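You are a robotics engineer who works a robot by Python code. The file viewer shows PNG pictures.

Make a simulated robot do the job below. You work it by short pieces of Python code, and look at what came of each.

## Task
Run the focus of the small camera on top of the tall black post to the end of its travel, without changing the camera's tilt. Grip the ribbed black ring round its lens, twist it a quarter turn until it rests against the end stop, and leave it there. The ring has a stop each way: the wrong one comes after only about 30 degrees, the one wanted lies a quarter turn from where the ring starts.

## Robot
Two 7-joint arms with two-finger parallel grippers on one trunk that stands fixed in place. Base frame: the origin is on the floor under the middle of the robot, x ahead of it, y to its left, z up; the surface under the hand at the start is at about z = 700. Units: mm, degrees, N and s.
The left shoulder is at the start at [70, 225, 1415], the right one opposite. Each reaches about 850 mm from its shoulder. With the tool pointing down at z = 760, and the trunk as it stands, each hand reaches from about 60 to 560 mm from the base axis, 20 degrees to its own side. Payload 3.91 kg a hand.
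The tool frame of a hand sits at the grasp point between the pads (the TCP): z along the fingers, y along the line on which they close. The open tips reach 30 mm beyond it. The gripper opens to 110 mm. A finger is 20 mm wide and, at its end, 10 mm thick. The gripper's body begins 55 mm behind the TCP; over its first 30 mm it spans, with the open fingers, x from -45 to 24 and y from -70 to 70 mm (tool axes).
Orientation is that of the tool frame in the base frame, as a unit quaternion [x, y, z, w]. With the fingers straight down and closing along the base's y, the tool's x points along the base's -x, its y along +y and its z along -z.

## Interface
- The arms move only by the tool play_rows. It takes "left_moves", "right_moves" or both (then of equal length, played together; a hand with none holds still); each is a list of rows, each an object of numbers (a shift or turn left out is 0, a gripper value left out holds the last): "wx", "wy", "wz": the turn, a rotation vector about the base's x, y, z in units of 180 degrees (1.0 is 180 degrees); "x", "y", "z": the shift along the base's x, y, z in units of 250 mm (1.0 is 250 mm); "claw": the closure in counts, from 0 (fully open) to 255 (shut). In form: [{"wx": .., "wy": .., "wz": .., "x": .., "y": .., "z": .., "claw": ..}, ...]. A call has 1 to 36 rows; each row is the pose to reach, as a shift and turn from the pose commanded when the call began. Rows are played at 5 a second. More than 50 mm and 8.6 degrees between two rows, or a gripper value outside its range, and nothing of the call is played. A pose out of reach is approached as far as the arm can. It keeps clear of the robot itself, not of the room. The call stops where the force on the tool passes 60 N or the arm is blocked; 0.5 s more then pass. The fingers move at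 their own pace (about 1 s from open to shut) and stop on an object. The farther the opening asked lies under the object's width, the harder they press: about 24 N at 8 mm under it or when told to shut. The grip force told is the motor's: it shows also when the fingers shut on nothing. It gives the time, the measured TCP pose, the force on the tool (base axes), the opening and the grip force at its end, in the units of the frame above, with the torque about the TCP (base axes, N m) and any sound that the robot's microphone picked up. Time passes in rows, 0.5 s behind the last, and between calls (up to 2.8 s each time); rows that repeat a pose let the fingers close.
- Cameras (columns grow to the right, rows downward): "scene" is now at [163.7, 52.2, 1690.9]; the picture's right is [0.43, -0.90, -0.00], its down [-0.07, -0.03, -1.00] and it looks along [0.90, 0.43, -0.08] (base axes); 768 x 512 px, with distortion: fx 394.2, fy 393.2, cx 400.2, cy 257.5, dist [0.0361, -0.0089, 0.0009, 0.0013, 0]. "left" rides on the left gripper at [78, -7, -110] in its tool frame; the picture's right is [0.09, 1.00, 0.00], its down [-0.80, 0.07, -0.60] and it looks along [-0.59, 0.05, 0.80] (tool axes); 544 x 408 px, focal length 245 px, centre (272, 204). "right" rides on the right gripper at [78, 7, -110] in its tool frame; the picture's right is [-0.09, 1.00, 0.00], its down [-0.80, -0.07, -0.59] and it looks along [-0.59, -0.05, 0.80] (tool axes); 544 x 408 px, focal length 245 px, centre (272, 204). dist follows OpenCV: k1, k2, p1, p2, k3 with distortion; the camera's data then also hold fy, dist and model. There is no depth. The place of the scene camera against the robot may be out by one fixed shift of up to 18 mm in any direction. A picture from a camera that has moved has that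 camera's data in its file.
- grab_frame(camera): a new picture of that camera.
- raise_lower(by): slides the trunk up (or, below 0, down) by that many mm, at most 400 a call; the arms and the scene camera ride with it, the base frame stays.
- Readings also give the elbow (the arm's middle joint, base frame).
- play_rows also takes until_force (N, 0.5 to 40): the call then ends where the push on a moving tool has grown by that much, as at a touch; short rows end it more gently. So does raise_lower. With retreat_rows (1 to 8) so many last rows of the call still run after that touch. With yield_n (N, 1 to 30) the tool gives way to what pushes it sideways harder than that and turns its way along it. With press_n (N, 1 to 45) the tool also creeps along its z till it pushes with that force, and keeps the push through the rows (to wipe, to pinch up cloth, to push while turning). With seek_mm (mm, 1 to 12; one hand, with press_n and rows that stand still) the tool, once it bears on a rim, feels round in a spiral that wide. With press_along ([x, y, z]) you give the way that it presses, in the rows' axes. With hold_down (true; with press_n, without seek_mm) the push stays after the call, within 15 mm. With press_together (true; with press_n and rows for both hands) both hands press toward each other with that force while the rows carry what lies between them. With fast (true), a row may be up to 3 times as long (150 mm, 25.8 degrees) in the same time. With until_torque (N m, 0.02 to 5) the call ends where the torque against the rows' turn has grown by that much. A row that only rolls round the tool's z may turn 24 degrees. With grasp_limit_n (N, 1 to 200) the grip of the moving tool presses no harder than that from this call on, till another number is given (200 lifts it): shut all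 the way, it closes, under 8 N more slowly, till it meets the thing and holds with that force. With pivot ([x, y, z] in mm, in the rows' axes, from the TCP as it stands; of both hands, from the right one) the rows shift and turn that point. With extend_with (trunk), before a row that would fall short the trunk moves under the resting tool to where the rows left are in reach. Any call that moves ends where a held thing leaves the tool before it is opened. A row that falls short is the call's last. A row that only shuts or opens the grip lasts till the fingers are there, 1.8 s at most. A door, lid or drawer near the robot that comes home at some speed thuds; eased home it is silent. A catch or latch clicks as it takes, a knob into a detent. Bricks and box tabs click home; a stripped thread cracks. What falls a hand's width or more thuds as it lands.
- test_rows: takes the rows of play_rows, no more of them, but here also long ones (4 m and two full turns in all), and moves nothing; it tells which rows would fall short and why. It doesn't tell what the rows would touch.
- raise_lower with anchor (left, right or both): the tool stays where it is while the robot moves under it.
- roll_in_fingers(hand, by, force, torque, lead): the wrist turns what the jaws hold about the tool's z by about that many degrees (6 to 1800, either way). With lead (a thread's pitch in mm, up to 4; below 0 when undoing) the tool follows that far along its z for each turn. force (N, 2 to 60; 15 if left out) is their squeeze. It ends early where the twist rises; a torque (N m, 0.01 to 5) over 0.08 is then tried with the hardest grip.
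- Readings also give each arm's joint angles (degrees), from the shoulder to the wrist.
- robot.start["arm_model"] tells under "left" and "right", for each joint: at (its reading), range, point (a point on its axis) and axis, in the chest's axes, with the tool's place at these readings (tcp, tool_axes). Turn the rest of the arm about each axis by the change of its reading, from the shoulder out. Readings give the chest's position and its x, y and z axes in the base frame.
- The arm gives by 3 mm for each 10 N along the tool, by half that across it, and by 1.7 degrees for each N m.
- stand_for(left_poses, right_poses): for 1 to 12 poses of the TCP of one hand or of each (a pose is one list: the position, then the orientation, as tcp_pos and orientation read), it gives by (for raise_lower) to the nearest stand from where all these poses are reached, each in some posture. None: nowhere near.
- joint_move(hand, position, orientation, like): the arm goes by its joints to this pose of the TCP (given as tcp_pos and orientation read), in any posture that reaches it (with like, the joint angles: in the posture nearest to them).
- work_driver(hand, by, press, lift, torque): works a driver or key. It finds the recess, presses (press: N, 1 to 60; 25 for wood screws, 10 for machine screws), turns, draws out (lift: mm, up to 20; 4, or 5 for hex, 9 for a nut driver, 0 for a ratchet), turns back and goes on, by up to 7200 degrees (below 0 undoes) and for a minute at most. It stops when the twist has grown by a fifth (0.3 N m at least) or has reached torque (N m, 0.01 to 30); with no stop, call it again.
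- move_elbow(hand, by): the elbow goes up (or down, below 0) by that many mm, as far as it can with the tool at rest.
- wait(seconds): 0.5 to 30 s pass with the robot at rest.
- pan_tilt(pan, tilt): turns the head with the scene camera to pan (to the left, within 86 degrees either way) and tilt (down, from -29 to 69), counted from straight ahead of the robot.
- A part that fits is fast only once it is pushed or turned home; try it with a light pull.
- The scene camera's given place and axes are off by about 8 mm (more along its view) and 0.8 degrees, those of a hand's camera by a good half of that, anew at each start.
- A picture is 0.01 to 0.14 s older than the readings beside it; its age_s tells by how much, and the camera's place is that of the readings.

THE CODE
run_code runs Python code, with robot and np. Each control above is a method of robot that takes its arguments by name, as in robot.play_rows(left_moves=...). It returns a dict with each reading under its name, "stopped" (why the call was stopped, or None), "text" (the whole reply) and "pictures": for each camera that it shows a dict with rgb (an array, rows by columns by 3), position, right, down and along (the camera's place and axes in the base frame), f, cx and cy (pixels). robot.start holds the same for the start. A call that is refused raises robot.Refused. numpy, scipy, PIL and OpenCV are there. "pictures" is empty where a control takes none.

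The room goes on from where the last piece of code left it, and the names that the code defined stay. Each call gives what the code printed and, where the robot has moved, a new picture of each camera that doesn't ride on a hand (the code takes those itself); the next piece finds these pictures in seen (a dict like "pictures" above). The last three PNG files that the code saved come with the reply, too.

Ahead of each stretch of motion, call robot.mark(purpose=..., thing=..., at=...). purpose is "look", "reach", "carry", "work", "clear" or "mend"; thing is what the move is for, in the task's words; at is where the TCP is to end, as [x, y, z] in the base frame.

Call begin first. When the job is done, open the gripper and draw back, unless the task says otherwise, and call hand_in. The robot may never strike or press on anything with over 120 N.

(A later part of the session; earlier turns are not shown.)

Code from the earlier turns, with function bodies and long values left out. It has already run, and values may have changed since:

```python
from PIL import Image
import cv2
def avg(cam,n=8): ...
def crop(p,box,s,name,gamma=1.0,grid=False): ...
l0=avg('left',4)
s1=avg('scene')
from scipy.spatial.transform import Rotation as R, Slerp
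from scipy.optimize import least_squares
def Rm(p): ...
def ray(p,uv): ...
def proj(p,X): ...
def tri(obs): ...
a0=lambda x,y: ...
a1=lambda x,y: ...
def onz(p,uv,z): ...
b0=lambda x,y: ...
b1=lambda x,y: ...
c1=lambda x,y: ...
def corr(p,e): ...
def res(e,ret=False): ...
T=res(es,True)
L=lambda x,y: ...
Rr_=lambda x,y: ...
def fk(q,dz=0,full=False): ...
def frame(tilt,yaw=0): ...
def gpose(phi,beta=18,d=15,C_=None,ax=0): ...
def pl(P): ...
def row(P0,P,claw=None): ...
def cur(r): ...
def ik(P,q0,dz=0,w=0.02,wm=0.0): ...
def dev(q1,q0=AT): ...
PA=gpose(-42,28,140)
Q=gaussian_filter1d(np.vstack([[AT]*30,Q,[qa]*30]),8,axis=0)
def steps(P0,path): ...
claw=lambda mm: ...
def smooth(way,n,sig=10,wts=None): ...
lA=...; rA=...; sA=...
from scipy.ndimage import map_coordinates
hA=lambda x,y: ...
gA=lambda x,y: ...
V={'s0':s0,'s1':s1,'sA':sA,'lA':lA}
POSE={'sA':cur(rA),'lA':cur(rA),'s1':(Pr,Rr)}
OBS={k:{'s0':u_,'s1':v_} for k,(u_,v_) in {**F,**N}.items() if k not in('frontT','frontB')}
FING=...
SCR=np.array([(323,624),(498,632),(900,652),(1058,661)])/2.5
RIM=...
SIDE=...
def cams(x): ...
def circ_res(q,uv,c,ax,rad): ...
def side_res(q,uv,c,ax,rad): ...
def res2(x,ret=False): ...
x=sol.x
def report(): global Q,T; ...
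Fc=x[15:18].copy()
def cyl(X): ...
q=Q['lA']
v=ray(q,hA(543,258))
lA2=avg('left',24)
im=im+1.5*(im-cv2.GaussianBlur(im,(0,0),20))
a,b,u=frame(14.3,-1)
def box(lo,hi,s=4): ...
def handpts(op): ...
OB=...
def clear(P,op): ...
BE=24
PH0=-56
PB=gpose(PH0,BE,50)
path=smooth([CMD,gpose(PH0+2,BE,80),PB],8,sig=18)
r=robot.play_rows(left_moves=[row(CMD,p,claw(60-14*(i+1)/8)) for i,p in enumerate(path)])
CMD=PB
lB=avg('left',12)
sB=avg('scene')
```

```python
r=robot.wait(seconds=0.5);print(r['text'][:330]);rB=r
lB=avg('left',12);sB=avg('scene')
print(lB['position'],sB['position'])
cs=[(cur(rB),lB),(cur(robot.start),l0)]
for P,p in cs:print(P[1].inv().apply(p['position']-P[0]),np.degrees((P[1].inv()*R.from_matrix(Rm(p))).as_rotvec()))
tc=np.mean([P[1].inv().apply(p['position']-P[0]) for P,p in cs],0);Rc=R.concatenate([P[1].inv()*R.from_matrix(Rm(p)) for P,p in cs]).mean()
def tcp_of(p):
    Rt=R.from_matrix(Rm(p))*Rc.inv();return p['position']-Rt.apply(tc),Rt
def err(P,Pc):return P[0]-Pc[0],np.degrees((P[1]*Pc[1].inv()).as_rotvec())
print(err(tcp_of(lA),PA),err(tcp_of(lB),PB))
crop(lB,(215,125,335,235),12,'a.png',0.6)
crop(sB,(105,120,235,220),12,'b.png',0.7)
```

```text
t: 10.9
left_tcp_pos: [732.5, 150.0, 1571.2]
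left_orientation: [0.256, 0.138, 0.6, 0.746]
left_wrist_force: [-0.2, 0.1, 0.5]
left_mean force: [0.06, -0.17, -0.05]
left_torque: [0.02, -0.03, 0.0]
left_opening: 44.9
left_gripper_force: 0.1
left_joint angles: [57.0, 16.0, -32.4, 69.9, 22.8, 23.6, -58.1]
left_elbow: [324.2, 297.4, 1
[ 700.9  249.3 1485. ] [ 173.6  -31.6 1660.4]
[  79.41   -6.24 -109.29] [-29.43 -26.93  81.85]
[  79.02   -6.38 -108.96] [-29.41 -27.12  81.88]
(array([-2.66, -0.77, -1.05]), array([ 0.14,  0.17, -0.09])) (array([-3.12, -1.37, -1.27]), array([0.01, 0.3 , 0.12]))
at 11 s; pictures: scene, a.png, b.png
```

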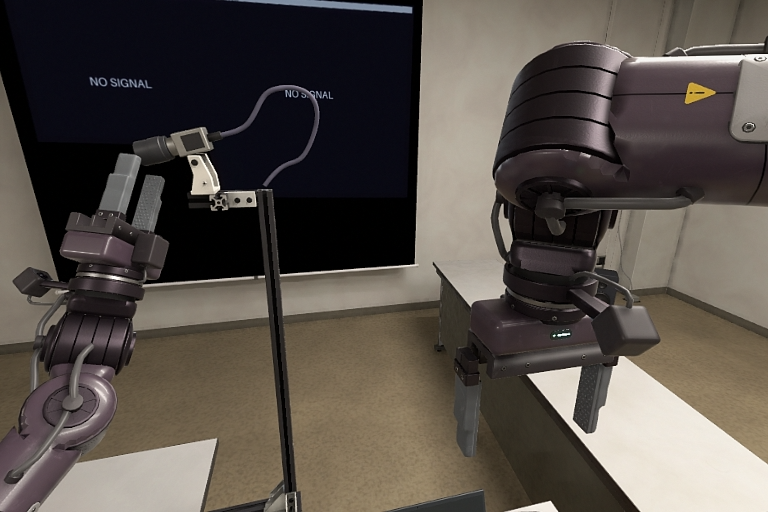

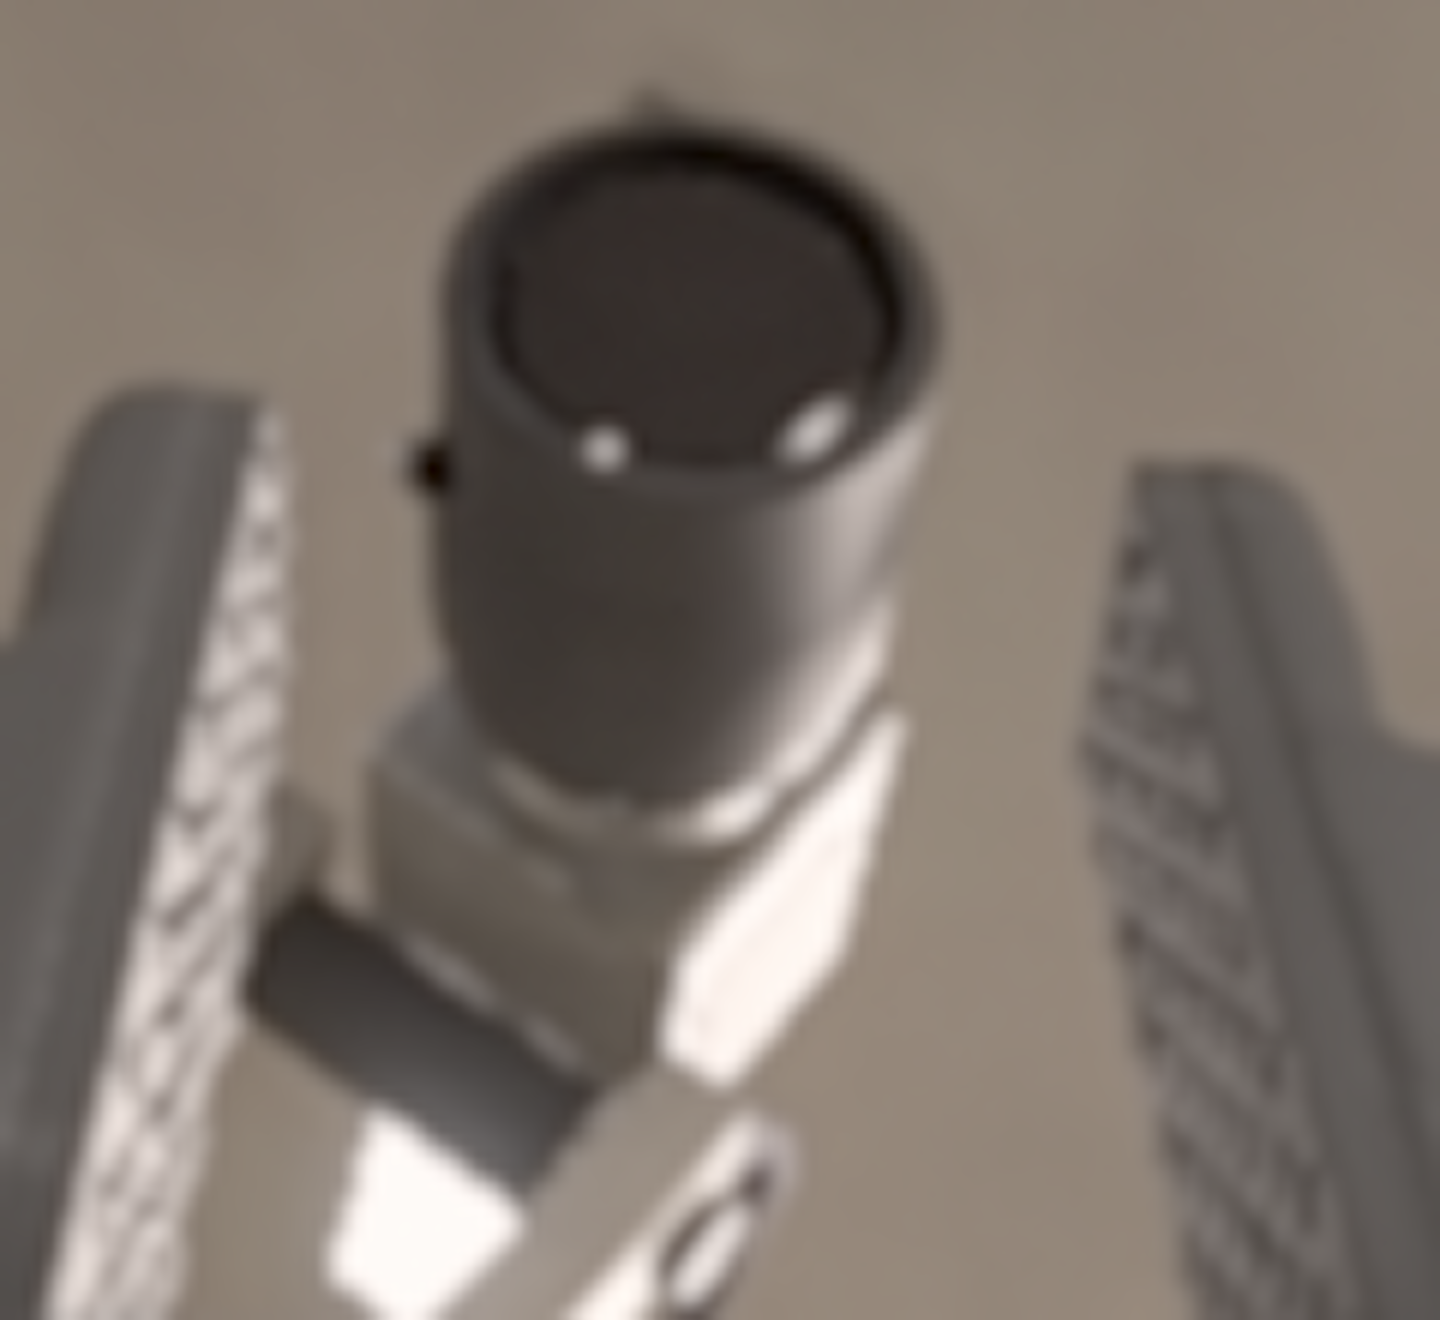

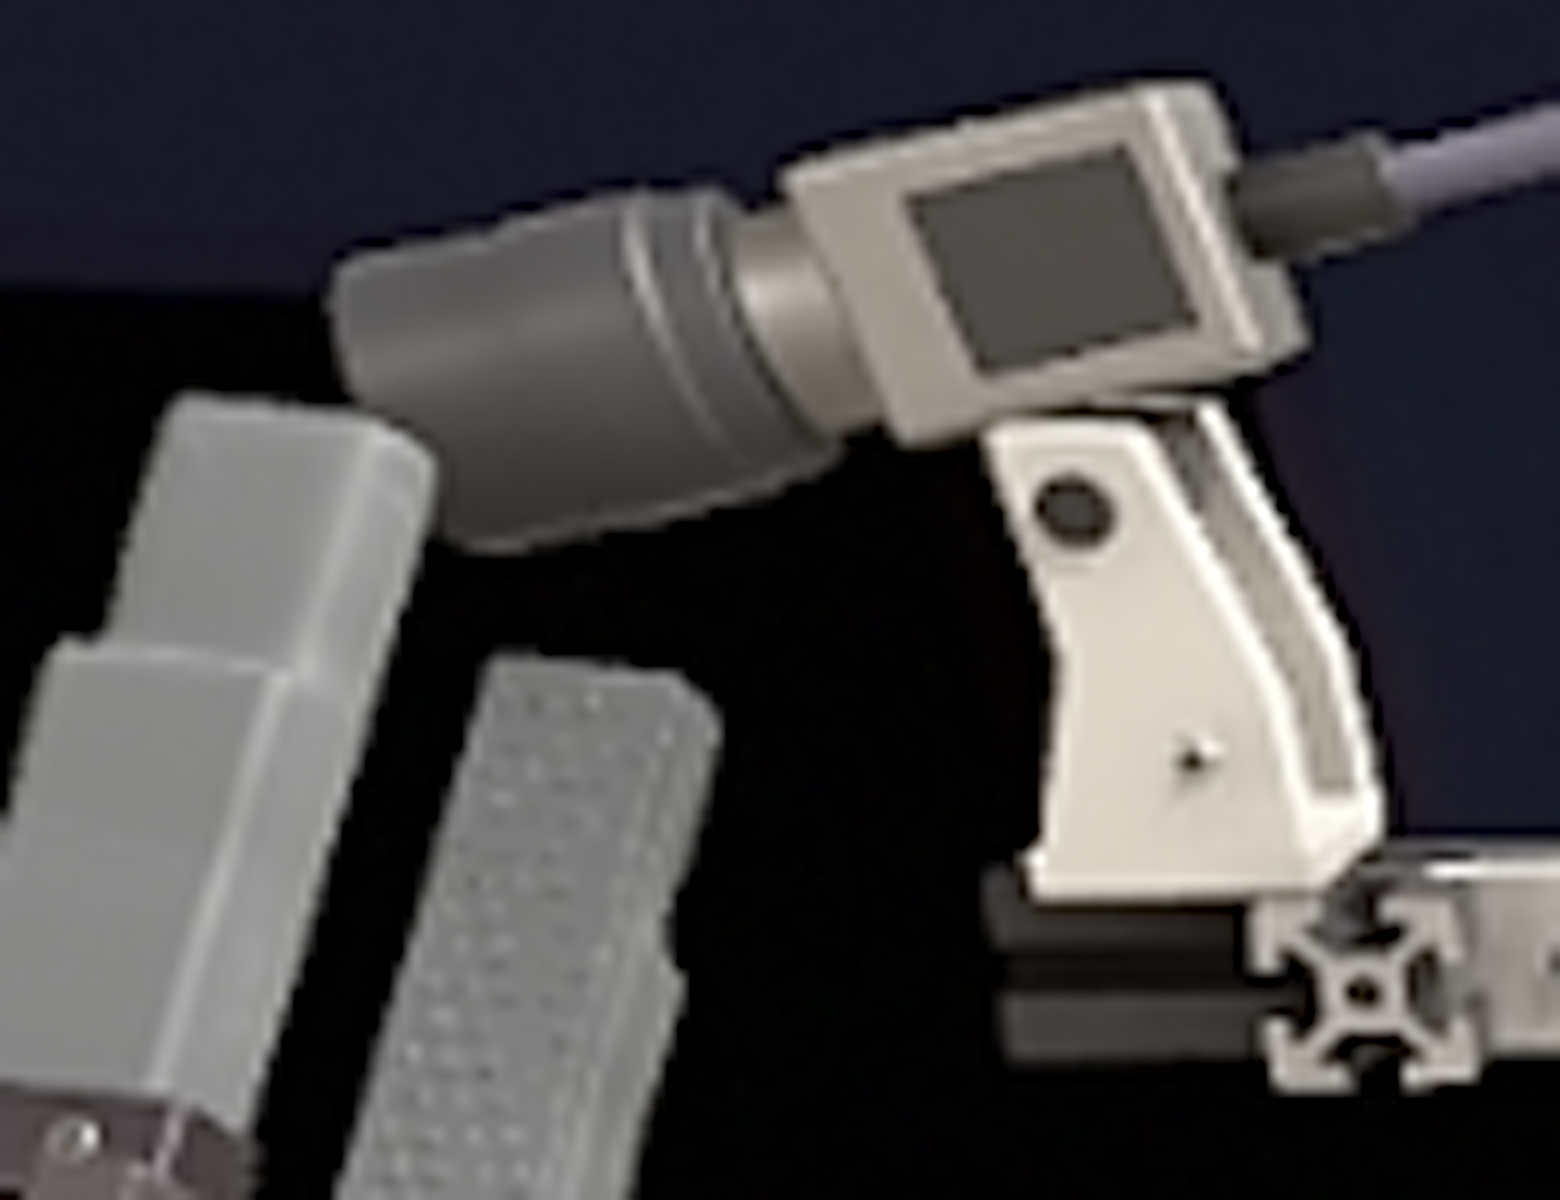

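```python
hB=lambda x,y:np.array([215+x/12,125+y/12]);gB=lambda x,y:np.array([105+x/12,120+y/12])
V['sB']=sB;V['lB']=lB;POSE['sA']=POSE['lA']=tcp_of(lA);POSE['sB']=POSE['lB']=tcp_of(lB)
for k,uv in dict(pivot=(1074,511),hole=(1192,760),ext=(1361,992),lTL=(903,200),lTR=(1126,145),lBR=(1200,322),lBL=(983,378),brBL=(1030,897)).items():OBS[k]['sB']=gB(*uv)
OBS['pivot']['lB']=hB(712,1252)
OBS['stud']={'lA':hA(543,258),'lB':hB(433,467)}
h=22.45
FING+=[('lB',[10,h,30],hB(1132,459)),('lB',[-10,h,30],hB(1077,748)),('lB',[10,-h,30],hB(268,398)),('lB',[-10,-h,30],hB(296,690)),
('sB',[-10,h,30],gB(438,465)),('sB',[10,-h,30],gB(487,656)),('sB',[-10,-h,30],gB(672,673))]
RIM['lB']=[hB(*p) for p in [(443,275),(478,200),(560,143),(670,123),(790,143),(880,200),(932,280),(941,340)]]
SIDE['lB']=[hB(*p) for p in [(440,340),(438,400),(430,540),(432,590),(922,470),(905,560)]]
RIM['sB']=[gB(*p) for p in [(329,285),(335,340),(352,390),(440,530)]]
SIDE['sB']=[gB(*p) for p in [(380,250),(490,226),(600,196),(520,548),(630,522),(730,494)]]
REAR={'sB':[gB(*p) for p in [(632,240),(655,315),(695,400)]]}
RIM['lA']=RIM['lA'][:6]
def res2(x,ret=False):
    Q=cams(x);out={};P={};bias={'s':x[-2],'l':x[-1]}
    for k,o in OBS.items():
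        X,_=tri([(Q[v],w) for v,w in o.items()]);P[k]=X
        out[k]=np.concatenate([(proj(Q[v],X)[0]-w)/(.3 if v[0]=='s' else .7) for v,w in o.items()])
    out['fing']=np.concatenate([(proj(Q[v],POSE[v][0]+POSE[v][1].apply(t))[0]-w)/(1.5 if v=='s1' else .5 if v[0]=='s' else np.array([.4,.8 if t[0]>0 else 2.5])) for v,t,w in FING])
    sx,sz,y1,y2=x[22:26]
    out['scr']=(proj(Q['lA'],POSE['lA'][0]+POSE['lA'][1].apply([[sx,-y2,sz],[sx,-y1,sz],[sx,y1,sz],[sx,y2,sz]]))-SCR).ravel()/.6
    c=x[15:18];ax=frame(x[18],x[19])[0];rad=x[20]
    for v,w in RIM.items():out['rim'+v]=(circ_res(Q[v],w,c,ax,rad)*(1 if v[0]=='l' else -1)-bias[v[0]])/.5
    for v,w in SIDE.items():out['side'+v]=(side_res(Q[v],w,c,ax,rad)-bias[v[0]])/.4
    for v,w in REAR.items():out['rear'+v]=circ_res(Q[v],w,c-ax*x[21],ax,rad)/.5
    d=P['lTL']+P['lBL']-P['lTR']-P['lBR'];out['lab']=np.cross(d/np.linalg.norm(d),ax)[:1]/.015
    out['plug']=np.array([(P['plug']-c)@frame(x[18],x[19])[2]])/3
    out['prior']=np.r_[x[:3]/.6,x[3:6]/[5,5,8],x[6:9]/8,x[9:12]/.4,x[12:15]/[3,3,5],x[19]/1.5,(sx-22)/5,(sz+63)/6,x[26:-2]/.08,(x[-2]-.4)/.3,(x[-1]+.4)/.3]
    return (P,out,Q) if ret else np.concatenate(list(out.values()))
x=np.r_[x,np.zeros(6),.4,-.4];x[21]=28
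sol=least_squares(res2,x,loss='soft_l1',x_scale='jac',max_nfev=40);x=sol.x;report()
a,b,u=frame(x[18],x[19]);Fc=x[15:18].copy();print('stud',cyl(T['stud']),'pivot',cyl(T['pivot']))
print('front in tool',POSE['lB'][1].inv().apply(Fc-POSE['lB'][0]),POSE['lB'][1].inv().apply(a))
```

```text
scene [ 0.13  0.11 -0.85  3.41  3.95 -1.04  4.98 -0.29 -7.62] left [ 0.08 -0.4   0.62 -0.44  1.08 -3.64]
front [ 759.39  148.39 1611.05] tilt,yaw,r,len [14.92  0.43 15.21 28.66] [ 22.96 -61.65  24.82  45.37]
sd [0.36 0.32 0.36 0.57 0.92 0.23 0.46]
O1 [3118.56 1007.22 1868.44] [-0.08  0.04 -0.01 -0.09]
L1 [3040.65  735.8  1837.11] [ 0.09 -0.43 -0.14  0.51]
O2 [3105.78  -82.58 1849.91] [-0.37  0.64  0.15 -0.71]
L2 [3083.6  -332.76 1823.53] [ 0.21 -0.6  -0.18  0.51]
c [3158.04 1421.86 1521.9 ] [-0.06 -0.02 -0.02  0.03]
h [3084.69  281.98  580.94] [-0.14  0.19  0.01 -0.12]
pivot [ 734.8    83.43 1603.24] [-0.11  0.11 -0.44 -0.3  -0.25 -0.55 -0.17  0.12 -0.73 -0.95 -0.6   0.8 ]
hole [ 736.71   75.81 1576.75] [-0.32 -0.47  0.53  0.43  0.21  0.45  0.19 -0.14  0.07  0.04]
ext [ 732.61   61.56 1552.18] [-0.03  0.02 -0.35 -0.08 -0.15 -0.19 -0.23  0.2   0.23 -0.24]
b1 [ 747.79   40.77 1552.02] [-0.22  0.33  0.06 -0.15  0.11 -0.22]
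b2 [ 747.55   25.64 1551.96] [-0.16  0.17 -0.02  0.1   0.14 -0.3 ]
lTL [ 745.78   97.14 1633.36] [ 0.19  0.5   0.41 -0.57  0.04  0.56  0.24 -0.25 -0.04  0.02]
lTR [ 745.25   75.28 1639.42] [ 0.16 -0.56  0.19  1.01 -0.33  0.1   0.13 -0.51]
lBR [ 745.91   70.83 1621.48] [ 0.12 -0.47 -0.28  0.08  0.32  0.37 -0.04  0.05]
lBL [ 746.69   92.49 1615.77] [-0.43  0.13 -0.35 -0.07  0.07 -0.4  -0.4   0.34 -0.16 -0.61]
cable [ 771.18    5.28 1567.94] [-0.19  0.24  0.04 -0.22]
plug [ 761.7    52.12 1635.72] [-0.32]
plateTR [ 753.09   17.07 1563.77] [-0.15  0.16  0.02 -0.14]
plateBR [ 753.27   17.27 1541.2 ] [-0.08  0.   -0.02  0.03]
brBL [ 738.41   93.85 1562.12] [-0.13 -1.02 -0.15 -0.16 -0.23 -0.02 -0.47  0.46 -0.13  0.25]
stud [ 767.73  137.32 1599.42] [ 0.21 -0.28 -0.22  0.42]
fing  [ 0.15  0.57 -0.25 -0.18  0.77 -0.31  0.13 -0.91 -0.4   0.62  5.    0.34 -0.63  0.87  0.42  0.14 -1.45 -1.   -0.19  0.6  -0.28 -0.44 -0.68  0.65
  4.8  -0.01 -0.68  0.95  0.38  0.81 -0.95 -0.37  0.28  0.54]
scr  [ 0.54 -0.35 -0.55  0.17 -0.61  0.4   0.6  -0.2 ]
rimlA  [-1.83 -0.67  0.17 -0.27 -0.9  -0.97]
rimsA  [ 0.5  -0.11  0.13 -0.1   0.01]
rims0  [ 0.57  0.77  0.21 -0.34]
rimlB  [-0.23  0.33  0.29 -0.06  0.06 -0.36 -0.89 -1.05]
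rimsB  [ 0.09  0.12  0.12 -0.06]
sidelA  [-0.67  0.39  0.39 -0.14  1.02]
sidesA  [-0.29 -0.26  0.36  0.07  0.18 -0.26]
sides0  [ 0.19  0.36  0.29 -0.56  0.66  0.76]
sidelB  [-0.43 -0.12  1.44  0.93  0.63  1.67]
sidesB  [-0.14 -0.46  0.11 -0.94 -0.71 -1.16]
rearsB  [ 0.    0.11 -0.12]
lab  [0.24]
prior  [ 0.22  0.18 -1.42  0.68  0.79 -0.13  0.62 -0.04 -0.95  0.2  -1.    1.56 -0.15  0.36 -0.73  0.29  0.19  0.23  0.17  0.23  0.37 -0.01 -0.15 -0.24
 -0.13 -0.2   0.07  0.38 -0.25  0.   -0.01  0.14 -0.29 -0.33  0.1   0.17  0.1  -0.22]
stud [   7.76   16.34 -120.35] pivot [ 60.58  34.86 -44.01]
front in tool [ 8.65 -0.87 47.35] [ 0.9   0.01 -0.43]
at 11 s; pictures: none, as the robot has not moved
```

```python
a,b,u=frame(14.9,0.2);C=Fc-a*12;BE=28;PH0=-67;D=18
for ph in [-78,-72,-67,-60]:print(ph,clear(gpose(ph,BE,D),45))
PM=tcp_of(lB);PG=gpose(PH0,BE,D)
path=smooth([PM,gpose(-62,26,33),PG],7,sig=18);print(steps(PM,path).T,[clear(p,45)['box'] for p in path])
print([np.round(p[1].inv().apply(C-p[0]),1) for p in path])
rows=[row(PM,p,claw(45-6*(i+1)/7)) for i,p in enumerate(path)]
t=robot.test_rows(left_moves=rows+[row(PM,gpose(p,BE,D)) for p in [-40,-10,20,30,40,45,20,-20,-60,-78]])['text'];print(t)
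print(ik(PG,np.array(r['left_joint angles'])))
if t.startswith('every row'):
    robot.mark(purpose='reach',thing='ribbed black focus ring round the lens',at=[float(v) for v in PG[0]])
    r=robot.play_rows(left_moves=rows);print(r['text'][:330]);rC=r
    lC=avg('left',12);sC=avg('scene');print(err(tcp_of(lC),PG),err(cur(r),PG))
    crop(lC,(215,135,345,255),10,'a.png',0.6)
    crop(sC,(105,120,235,250),10,'b.png',0.7)
```

```text
-78 {'fing': 27.2, 'body': 25.1, 'box': 9.7}
-72 {'fing': 26.1, 'body': 25.1, 'box': 10.5}
-67 {'fing': 25.3, 'body': 25.1, 'box': 11.8}
-60 {'fing': 24.2, 'body': 25.3, 'box': 15.7}
[[2.32 5.97 6.59 6.42 6.17 5.56 2.16]
 [0.77 1.98 2.18 2.17 2.18 1.98 0.77]] [47.8, 40.8, 33.1, 25.8, 19.2, 13.8, 11.8]
[array([-1.9, -1. , 50.2]), array([-1.3, -1. , 44.3]), array([-0.6, -0.6, 38. ]), array([-0. , -0.2, 31.7]), array([ 0.1, -0.3, 25.6]), array([ 0.1, -0.1, 20.1]), array([-0., -0., 18.])]
every row is in reach
(array([ 67.3 ,   7.77, -31.15,  48.14,  24.09,  43.05, -61.3 ]), np.float64(0.013376355774045397))
t: 13.8
left_tcp_pos: [754.7, 142.7, 1599.4]
left_orientation: [0.21, 0.049, 0.636, 0.741]
left_wrist_force: [-0.5, -0.3, -0.3]
left_torque: [0.01, -0.04, 0.01]
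left_opening: 38.9
left_gripper_force: 0.1
left_joint angles: [68.1, 8.1, -31.8, 47.5, 24.9, 43.4, -60.0]
left_elbow: [354.6, 257.9, 1317.4]
right_tcp_pos: [428.9, -225.
(array([1.61, 0.09, 0.69]), array([ 0.06, -0.21, -0.47])) (array([1.5 , 1.53, 1.58]), array([ 0.18, -0.27, -0.42]))
at 14 s; pictures: scene, a.png, b.png
```

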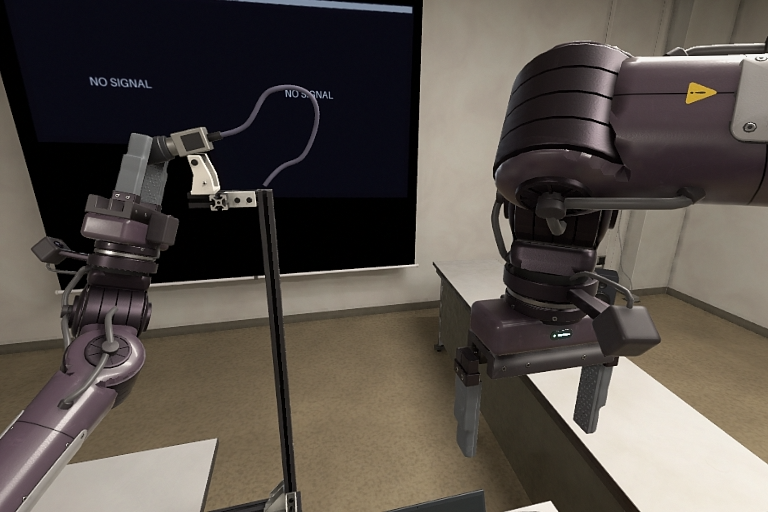

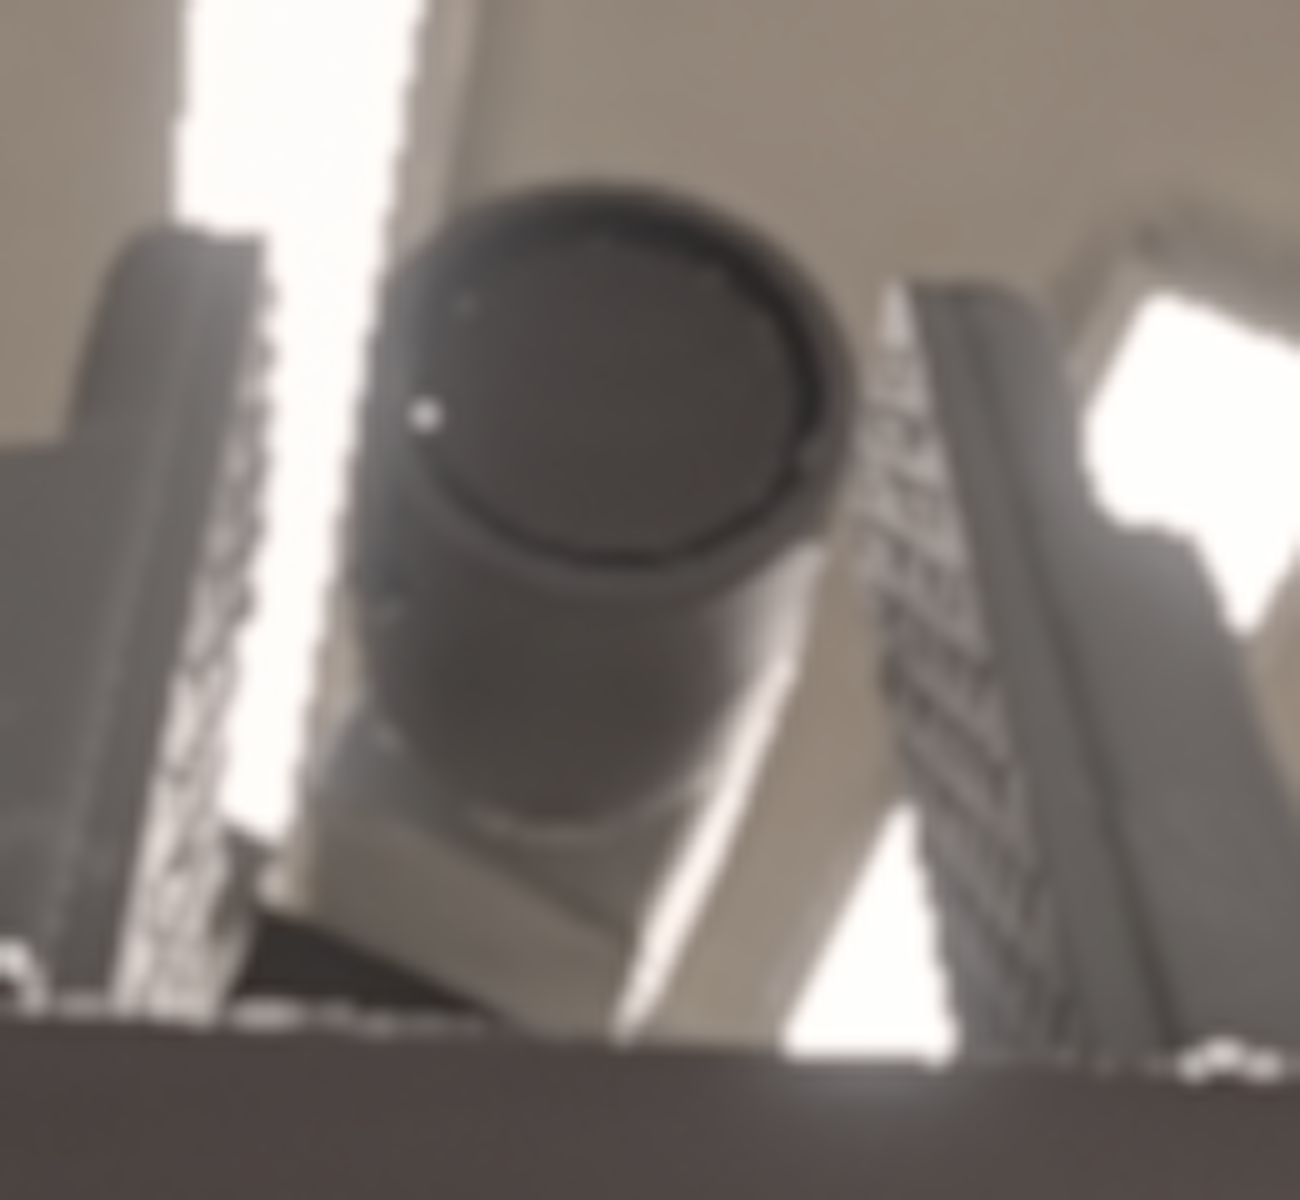

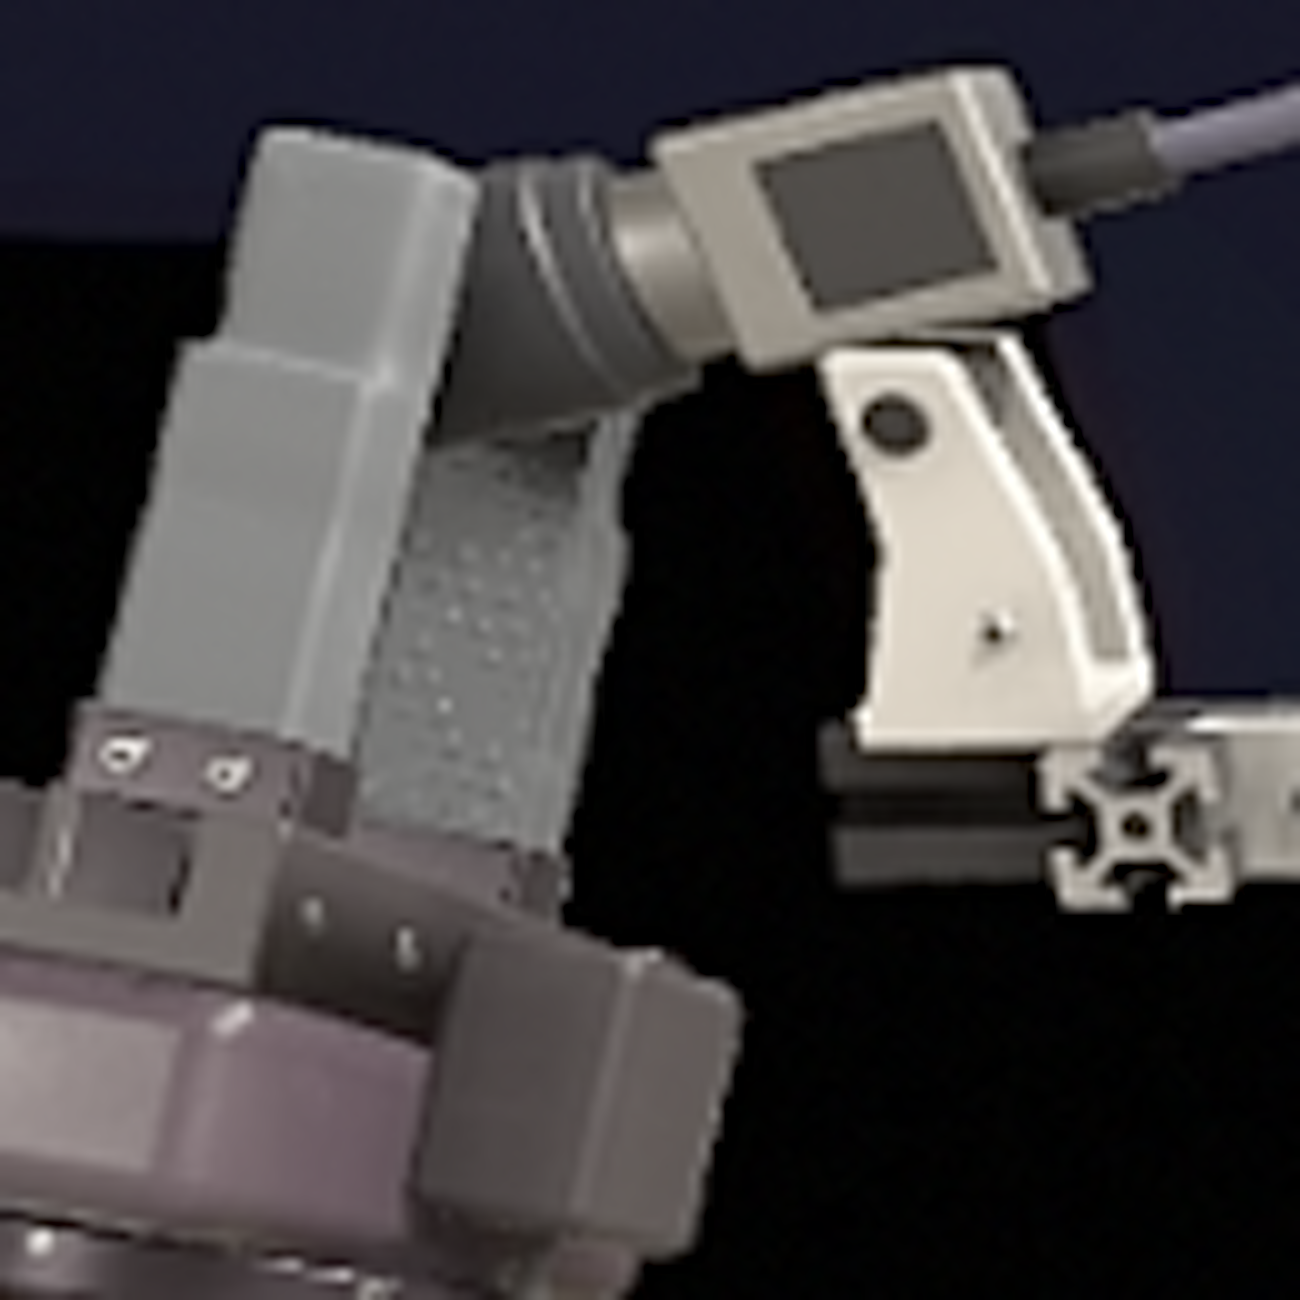

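```python
hC=lambda x,y:np.array([215+x/10,135+y/10]);gC=lambda x,y:np.array([105+x/10,120+y/10])
V['sC']=sC;V['lC']=lC;POSE['sC']=POSE['lC']=tcp_of(lC)
for k,uv in dict(pivot=(894,426),hole=(993,633),ext=(1135,826),lTL=(752,163),lTR=(939,118),lBR=(1001,268),lBL=(817,315),brBL=(860,749)).items():OBS[k]['sC']=gC(*uv)
OBS['stud']['lC']=hC(388,592)
h=19.45
FING=[f for f in FING if not(f[0][0]=='l' and f[1][0]==10 and f[1][1]<0)]
FING+=[('lC',[10,h,30],hC(888,280)),('lC',[-10,h,30],hC(850,530)),('lC',[-10,-h,30],hC(280,480)),('sC',[-10,h,30],gC(479,178)),('lB',[10,-22.45,30],hB(284,400)),('lC',[10,-h,30],hC(277,232))]
RIM['lC']=[hC(*p) for p in [(420,245),(500,197),(600,178),(700,194),(780,238),(835,305),(856,385),(848,460)]]
SIDE['lC']=[hC(*p) for p in [(352,600),(826,550)]]
x=np.r_[x[:-2],np.zeros(6),x[-2:]]
sol=least_squares(res2,x,loss='soft_l1',x_scale='jac',max_nfev=30);x=sol.x;report()
a,b,u=frame(x[18],x[19]);Fc=x[15:18].copy();print('stud',cyl(T['stud']),'pivot',cyl(T['pivot']))
C=Fc-a*12
print('C in tool',POSE['lC'][1].inv().apply(C-POSE['lC'][0]),POSE['lC'][1].inv().apply(a),C)
def overlay(p,q,box_,s,name,P=None,op=None):
    im=crop(p,box_,s,None,0.6).copy();t=np.linspace(0,2*np.pi,60)
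    def poly(X,c):cv2.polylines(im,[((proj(q,X)-box_[:2])*s).astype(np.int32)],False,c,1)
    for d in (0,28.6):poly(Fc-a*d+x[20]*(np.outer(np.cos(t),b)+np.outer(np.sin(t),u)),(0,255,0))
    if P is not None:
        for sg in(1,-1):poly(P[0]+P[1].apply([[10,sg*op/2,-30],[10,sg*op/2,30],[-10,sg*op/2,30],[-10,sg*op/2,-30]]),(255,0,0))
    Image.fromarray(im).save(name)
overlay(lC,Q['lC'],(215,135,345,255),10,'a.png',POSE['lC'],38.9)
overlay(sC,Q['sC'],(105,120,235,250),8,'b.png',POSE['lC'],38.9)
```

```text
scene [ 0.17  0.08 -0.85  3.22  3.83 -0.98  4.68 -0.76 -7.96] left [ 0.29 -0.37  0.66 -0.46  1.87 -3.94]
front [ 759.73  148.54 1611.28] tilt,yaw,r,len [14.77  0.24 15.15 28.72] [ 22.41 -61.89  24.94  45.6 ]
sd [0.26 0.3  0.33 0.57 0.78 0.2  0.45]
O1 [3127.36 1011.55 1871.06] [-0.09  0.07 -0.   -0.14]
L1 [3048.72  739.05 1839.5 ] [ 0.08 -0.39 -0.13  0.47]
O2 [3112.06  -81.73 1852.13] [-0.37  0.66  0.16 -0.73]
L2 [3089.77 -332.46 1825.64] [ 0.2  -0.59 -0.18  0.5 ]
c [3169.6  1428.84 1523.35] [-0.07  0.02 -0.01 -0.02]
h [3096.27  284.25  578.62] [-0.15  0.2   0.01 -0.12]
pivot [ 735.05   83.46 1603.29] [-0.08  0.27 -0.45 -0.15 -0.23 -0.37 -0.2   0.25 -0.72 -0.78 -0.77  0.82 -0.44 -0.98]
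hole [ 737.03   75.86 1576.83] [-0.32 -0.48  0.47  0.41  0.19  0.46  0.2  -0.15  0.03  0.03  0.15  0.04]
ext [ 732.92   61.58 1552.23] [ 0.01  0.04 -0.36 -0.07 -0.14 -0.15 -0.22  0.19  0.22 -0.21 -0.   -0.07]
b1 [ 748.21   40.79 1552.07] [-0.22  0.31  0.05 -0.16  0.12 -0.19]
b2 [ 747.95   25.65 1552.02] [-0.15  0.15 -0.03  0.09  0.15 -0.27]
lTL [ 746.16   97.22 1633.58] [ 0.2   0.32  0.37 -0.82  0.05  0.34  0.21 -0.21 -0.04 -0.21 -0.    0.83]
lTR [ 745.64   75.32 1639.58] [ 0.17 -0.59  0.21  0.94 -0.26  0.07  0.19 -0.55 -0.13  0.18]
lBR [ 746.5    70.89 1621.59] [ 0.13 -0.49 -0.19  0.08  0.45  0.4   0.08  0.06 -0.32 -0.01]
lBL [ 747.02   92.6  1615.85] [-0.55  0.24 -0.5   0.04 -0.04 -0.27 -0.46  0.4  -0.28 -0.49  0.36 -0.64]
cable [ 771.62    5.27 1568.02] [-0.19  0.23  0.04 -0.21]
plug [ 762.09   52.15 1635.86] [-0.27]
plateTR [ 753.52   17.07 1563.83] [-0.15  0.15  0.02 -0.13]
plateBR [ 753.72   17.27 1541.24] [-0.08 -0.01 -0.03  0.04]
brBL [ 738.71   93.86 1562.17] [ 0.03 -0.93 -0.03 -0.1  -0.09  0.06 -0.47  0.44 -0.    0.31 -0.55 -0.26]
stud [ 766.68  139.05 1598.01] [ 0.2  -0.41  0.43  0.36 -0.71  0.43]
fing  [ 0.1   0.6  -0.29 -0.16  0.67 -0.3   0.02 -1.21 -0.4   0.53 -0.18  0.8   0.43  0.24 -1.42 -0.87 -0.18  0.73 -0.4  -0.36 -0.69  0.68 -0.34  0.99
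  0.43  1.02 -0.87 -0.15  0.34  0.75  0.34 -1.14 -1.13  0.08  0.67  0.67  1.71  0.92  1.83 -0.09  1.89 -0.25]
scr  [ 0.57 -0.28 -0.57  0.2  -0.62  0.36  0.65 -0.27]
rimlA  [-1.68 -0.52  0.32 -0.17 -0.87 -0.92]
rimsA  [ 0.45 -0.17  0.05 -0.15  0.11]
rims0  [ 0.55  0.71  0.12 -0.38]
rimlB  [-0.39  0.   -0.04 -0.32 -0.12 -0.42 -0.68 -0.57]
rimsB  [ 0.04  0.06  0.04 -0.07]
rimlC  [-0.64 -0.31  0.43  1.04  1.17  0.41 -1.21 -1.81]
sidelA  [-0.49  0.58  0.59 -0.12  0.99]
sidesA  [-0.4  -0.33  0.34  0.28  0.35 -0.14]
sides0  [ 0.1   0.31  0.29 -0.36  0.81  0.88]
sidelB  [-0.46 -0.12  1.49  1.    1.25  2.19]
sidesB  [-0.26 -0.54  0.07 -0.71 -0.52 -1.02]
sidelC  [ 0.13 -0.  ]
rearsB  [-0.04  0.12 -0.08]
lab  [0.34]
prior  [ 0.28  0.13 -1.42  0.64  0.77 -0.12  0.58 -0.09 -1.    0.72 -0.93  1.65 -0.15  0.62 -0.79  0.16  0.08  0.19  0.22  0.23  0.25 -0.03 -0.15 -0.16
 -0.11 -0.21  0.1   0.41 -0.78 -0.08  0.02  0.14 -0.28  0.54 -0.36  0.08 -0.05  0.01 -0.02 -1.1   1.45  0.18  0.19 -0.03]
stud [   5.82   16.75 -114.34] pivot [ 60.78  34.83 -44.23]
C in tool [-0.19  0.89 17.12] [ 0.88  0.01 -0.47] [ 759.78  136.93 1614.34]
at 14 s; pictures: a.png, b.png
```

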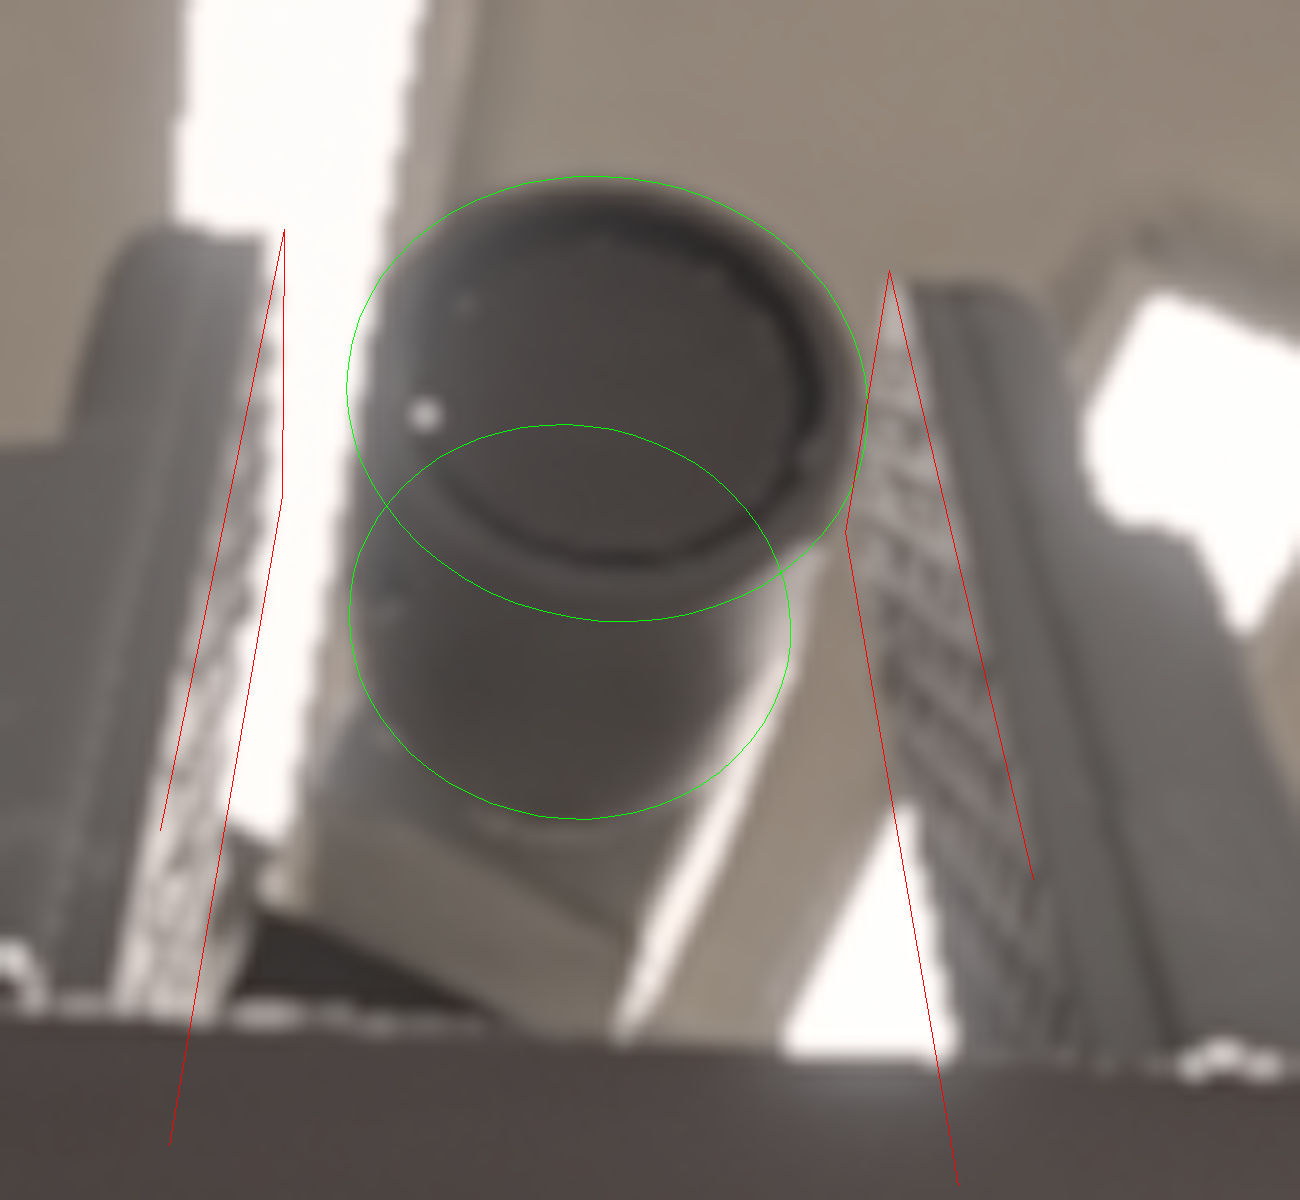

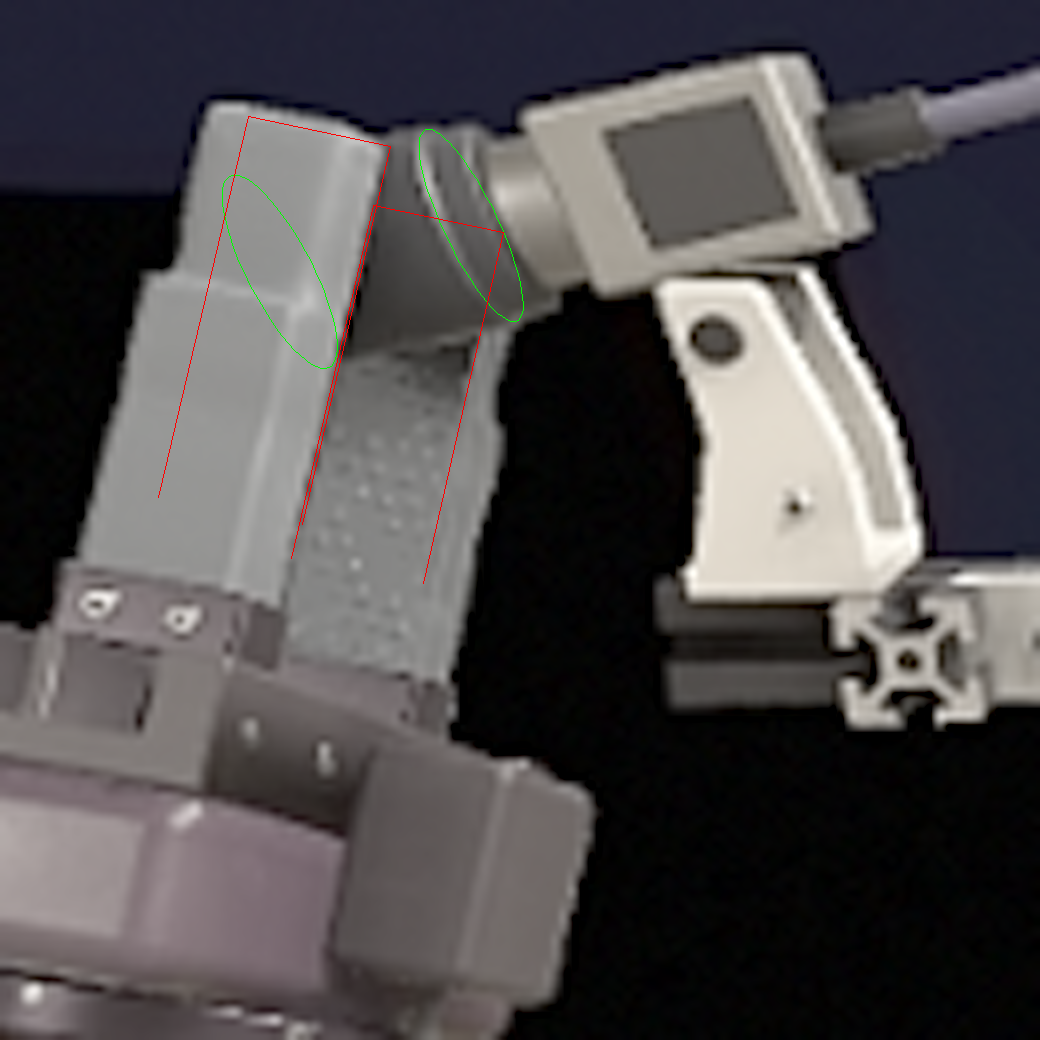

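```python
qref=Q['sB'];gref=sB['f32'].mean(2)
def region(poly,xp):
    m=np.zeros((512*2,768*2),np.uint8);cv2.fillPoly(m,[(np.array([gB(*p) for p in poly])*2).astype(np.int32)],1)
    vv,uu=np.nonzero(m);uv=np.stack([uu,vv],1)/2+.25
    X=np.array([qref['position']+(w:=ray(qref,k))*(xp-qref['position'][0])/w[0] for k in uv]);return uv,X
uvb,Xb=region([(820,160),(1200,60),(1260,150),(1370,120),(1400,230),(1310,290),(1300,350),(930,410)],746)
uvk,Xk=region([(1000,440),(1240,440),(1400,800),(1900,840),(1920,1080),(1250,1100),(1230,910),(1060,900)],738)
def samp(g,uv):return map_coordinates(g,[uv[:,1]-.5,uv[:,0]-.5],order=1)
def tiltof(p):
    g=cv2.GaussianBlur(p['f32'].mean(2),(0,0),.8);g0=cv2.GaussianBlur(gref,(0,0),.8);rb,rk=samp(g0,uvb),samp(g0,uvk)
    def f(z):
        X=R.from_euler('x',-z[0],degrees=True).apply(Xb-T['pivot'])+T['pivot']
        return np.r_[samp(g,proj(qref,X)+z[1:3])*z[3]-rb,samp(g,uvk+z[1:3])*z[4]-rk].astype(float)
    g=g.astype(float);s=least_squares(f,[0.01,0.01,0.01,1,1],loss='soft_l1',f_scale=5);return s.x,np.std(s.fun)
print('tilt change (down +)',tiltof(s1),tiltof(sA),tiltof(sC))
PM=POSE['lC'];d=PM[1].apply([0,0.9,0])/250
sh=dict(x=float(d[0]),y=float(d[1]),z=float(d[2]))
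r=robot.play_rows(left_moves=[dict(sh,claw=claw(34))]+[dict(sh,claw=255)]*4,grasp_limit_n=15)
def show(r):print('\n'.join(l for l in r['text'].split('\n') if not l.startswith(('right','chest axes','head','trunk'))))
show(r);rD=r
lD=avg('left');sD=avg('scene');print(err(tcp_of(lD),PM),tiltof(sD))
crop(lD,(215,135,345,255),8,'a.png',0.6);
```

```text
tilt change (down +) (array([-0.23,  0.86,  1.07,  1.02,  1.  ]), np.float64(6.529957772303793)) (array([-0.06,  0.57,  0.12,  1.  ,  1.  ]), np.float64(4.6218402326169326)) (array([ 0.06, -0.04, -0.06,  1.  ,  1.  ]), np.float64(2.3881668361276502))
t: 15.5
left_tcp_pos: [754.5, 143.1, 1598.0]
left_orientation: [0.211, 0.051, 0.636, 0.74]
left_wrist_force: [0.1, 0.6, 0.0]
left_mean force: [0.72, 0.25, 0.27]
left_torque: [0.01, -0.02, 0.0]
left_opening: 30.5
left_gripper_force: 14.4
left_joint angles: [67.7, 8.6, -31.9, 48.5, 24.8, 42.8, -59.9]
left_elbow: [353.0, 261.2, 1317.7]
left joints allow a turn about the tool's z of: [160.0, -320.0]
chest position: [6.1, -0.5, 1414.6]
(array([-1.19,  0.8 ,  0.1 ]), array([0.15, 0.1 , 0.09])) (array([ 0.12, -0.29, -0.18,  1.  ,  1.  ]), np.float64(4.2703393963133855))
at 16 s; pictures: scene, a.png
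```

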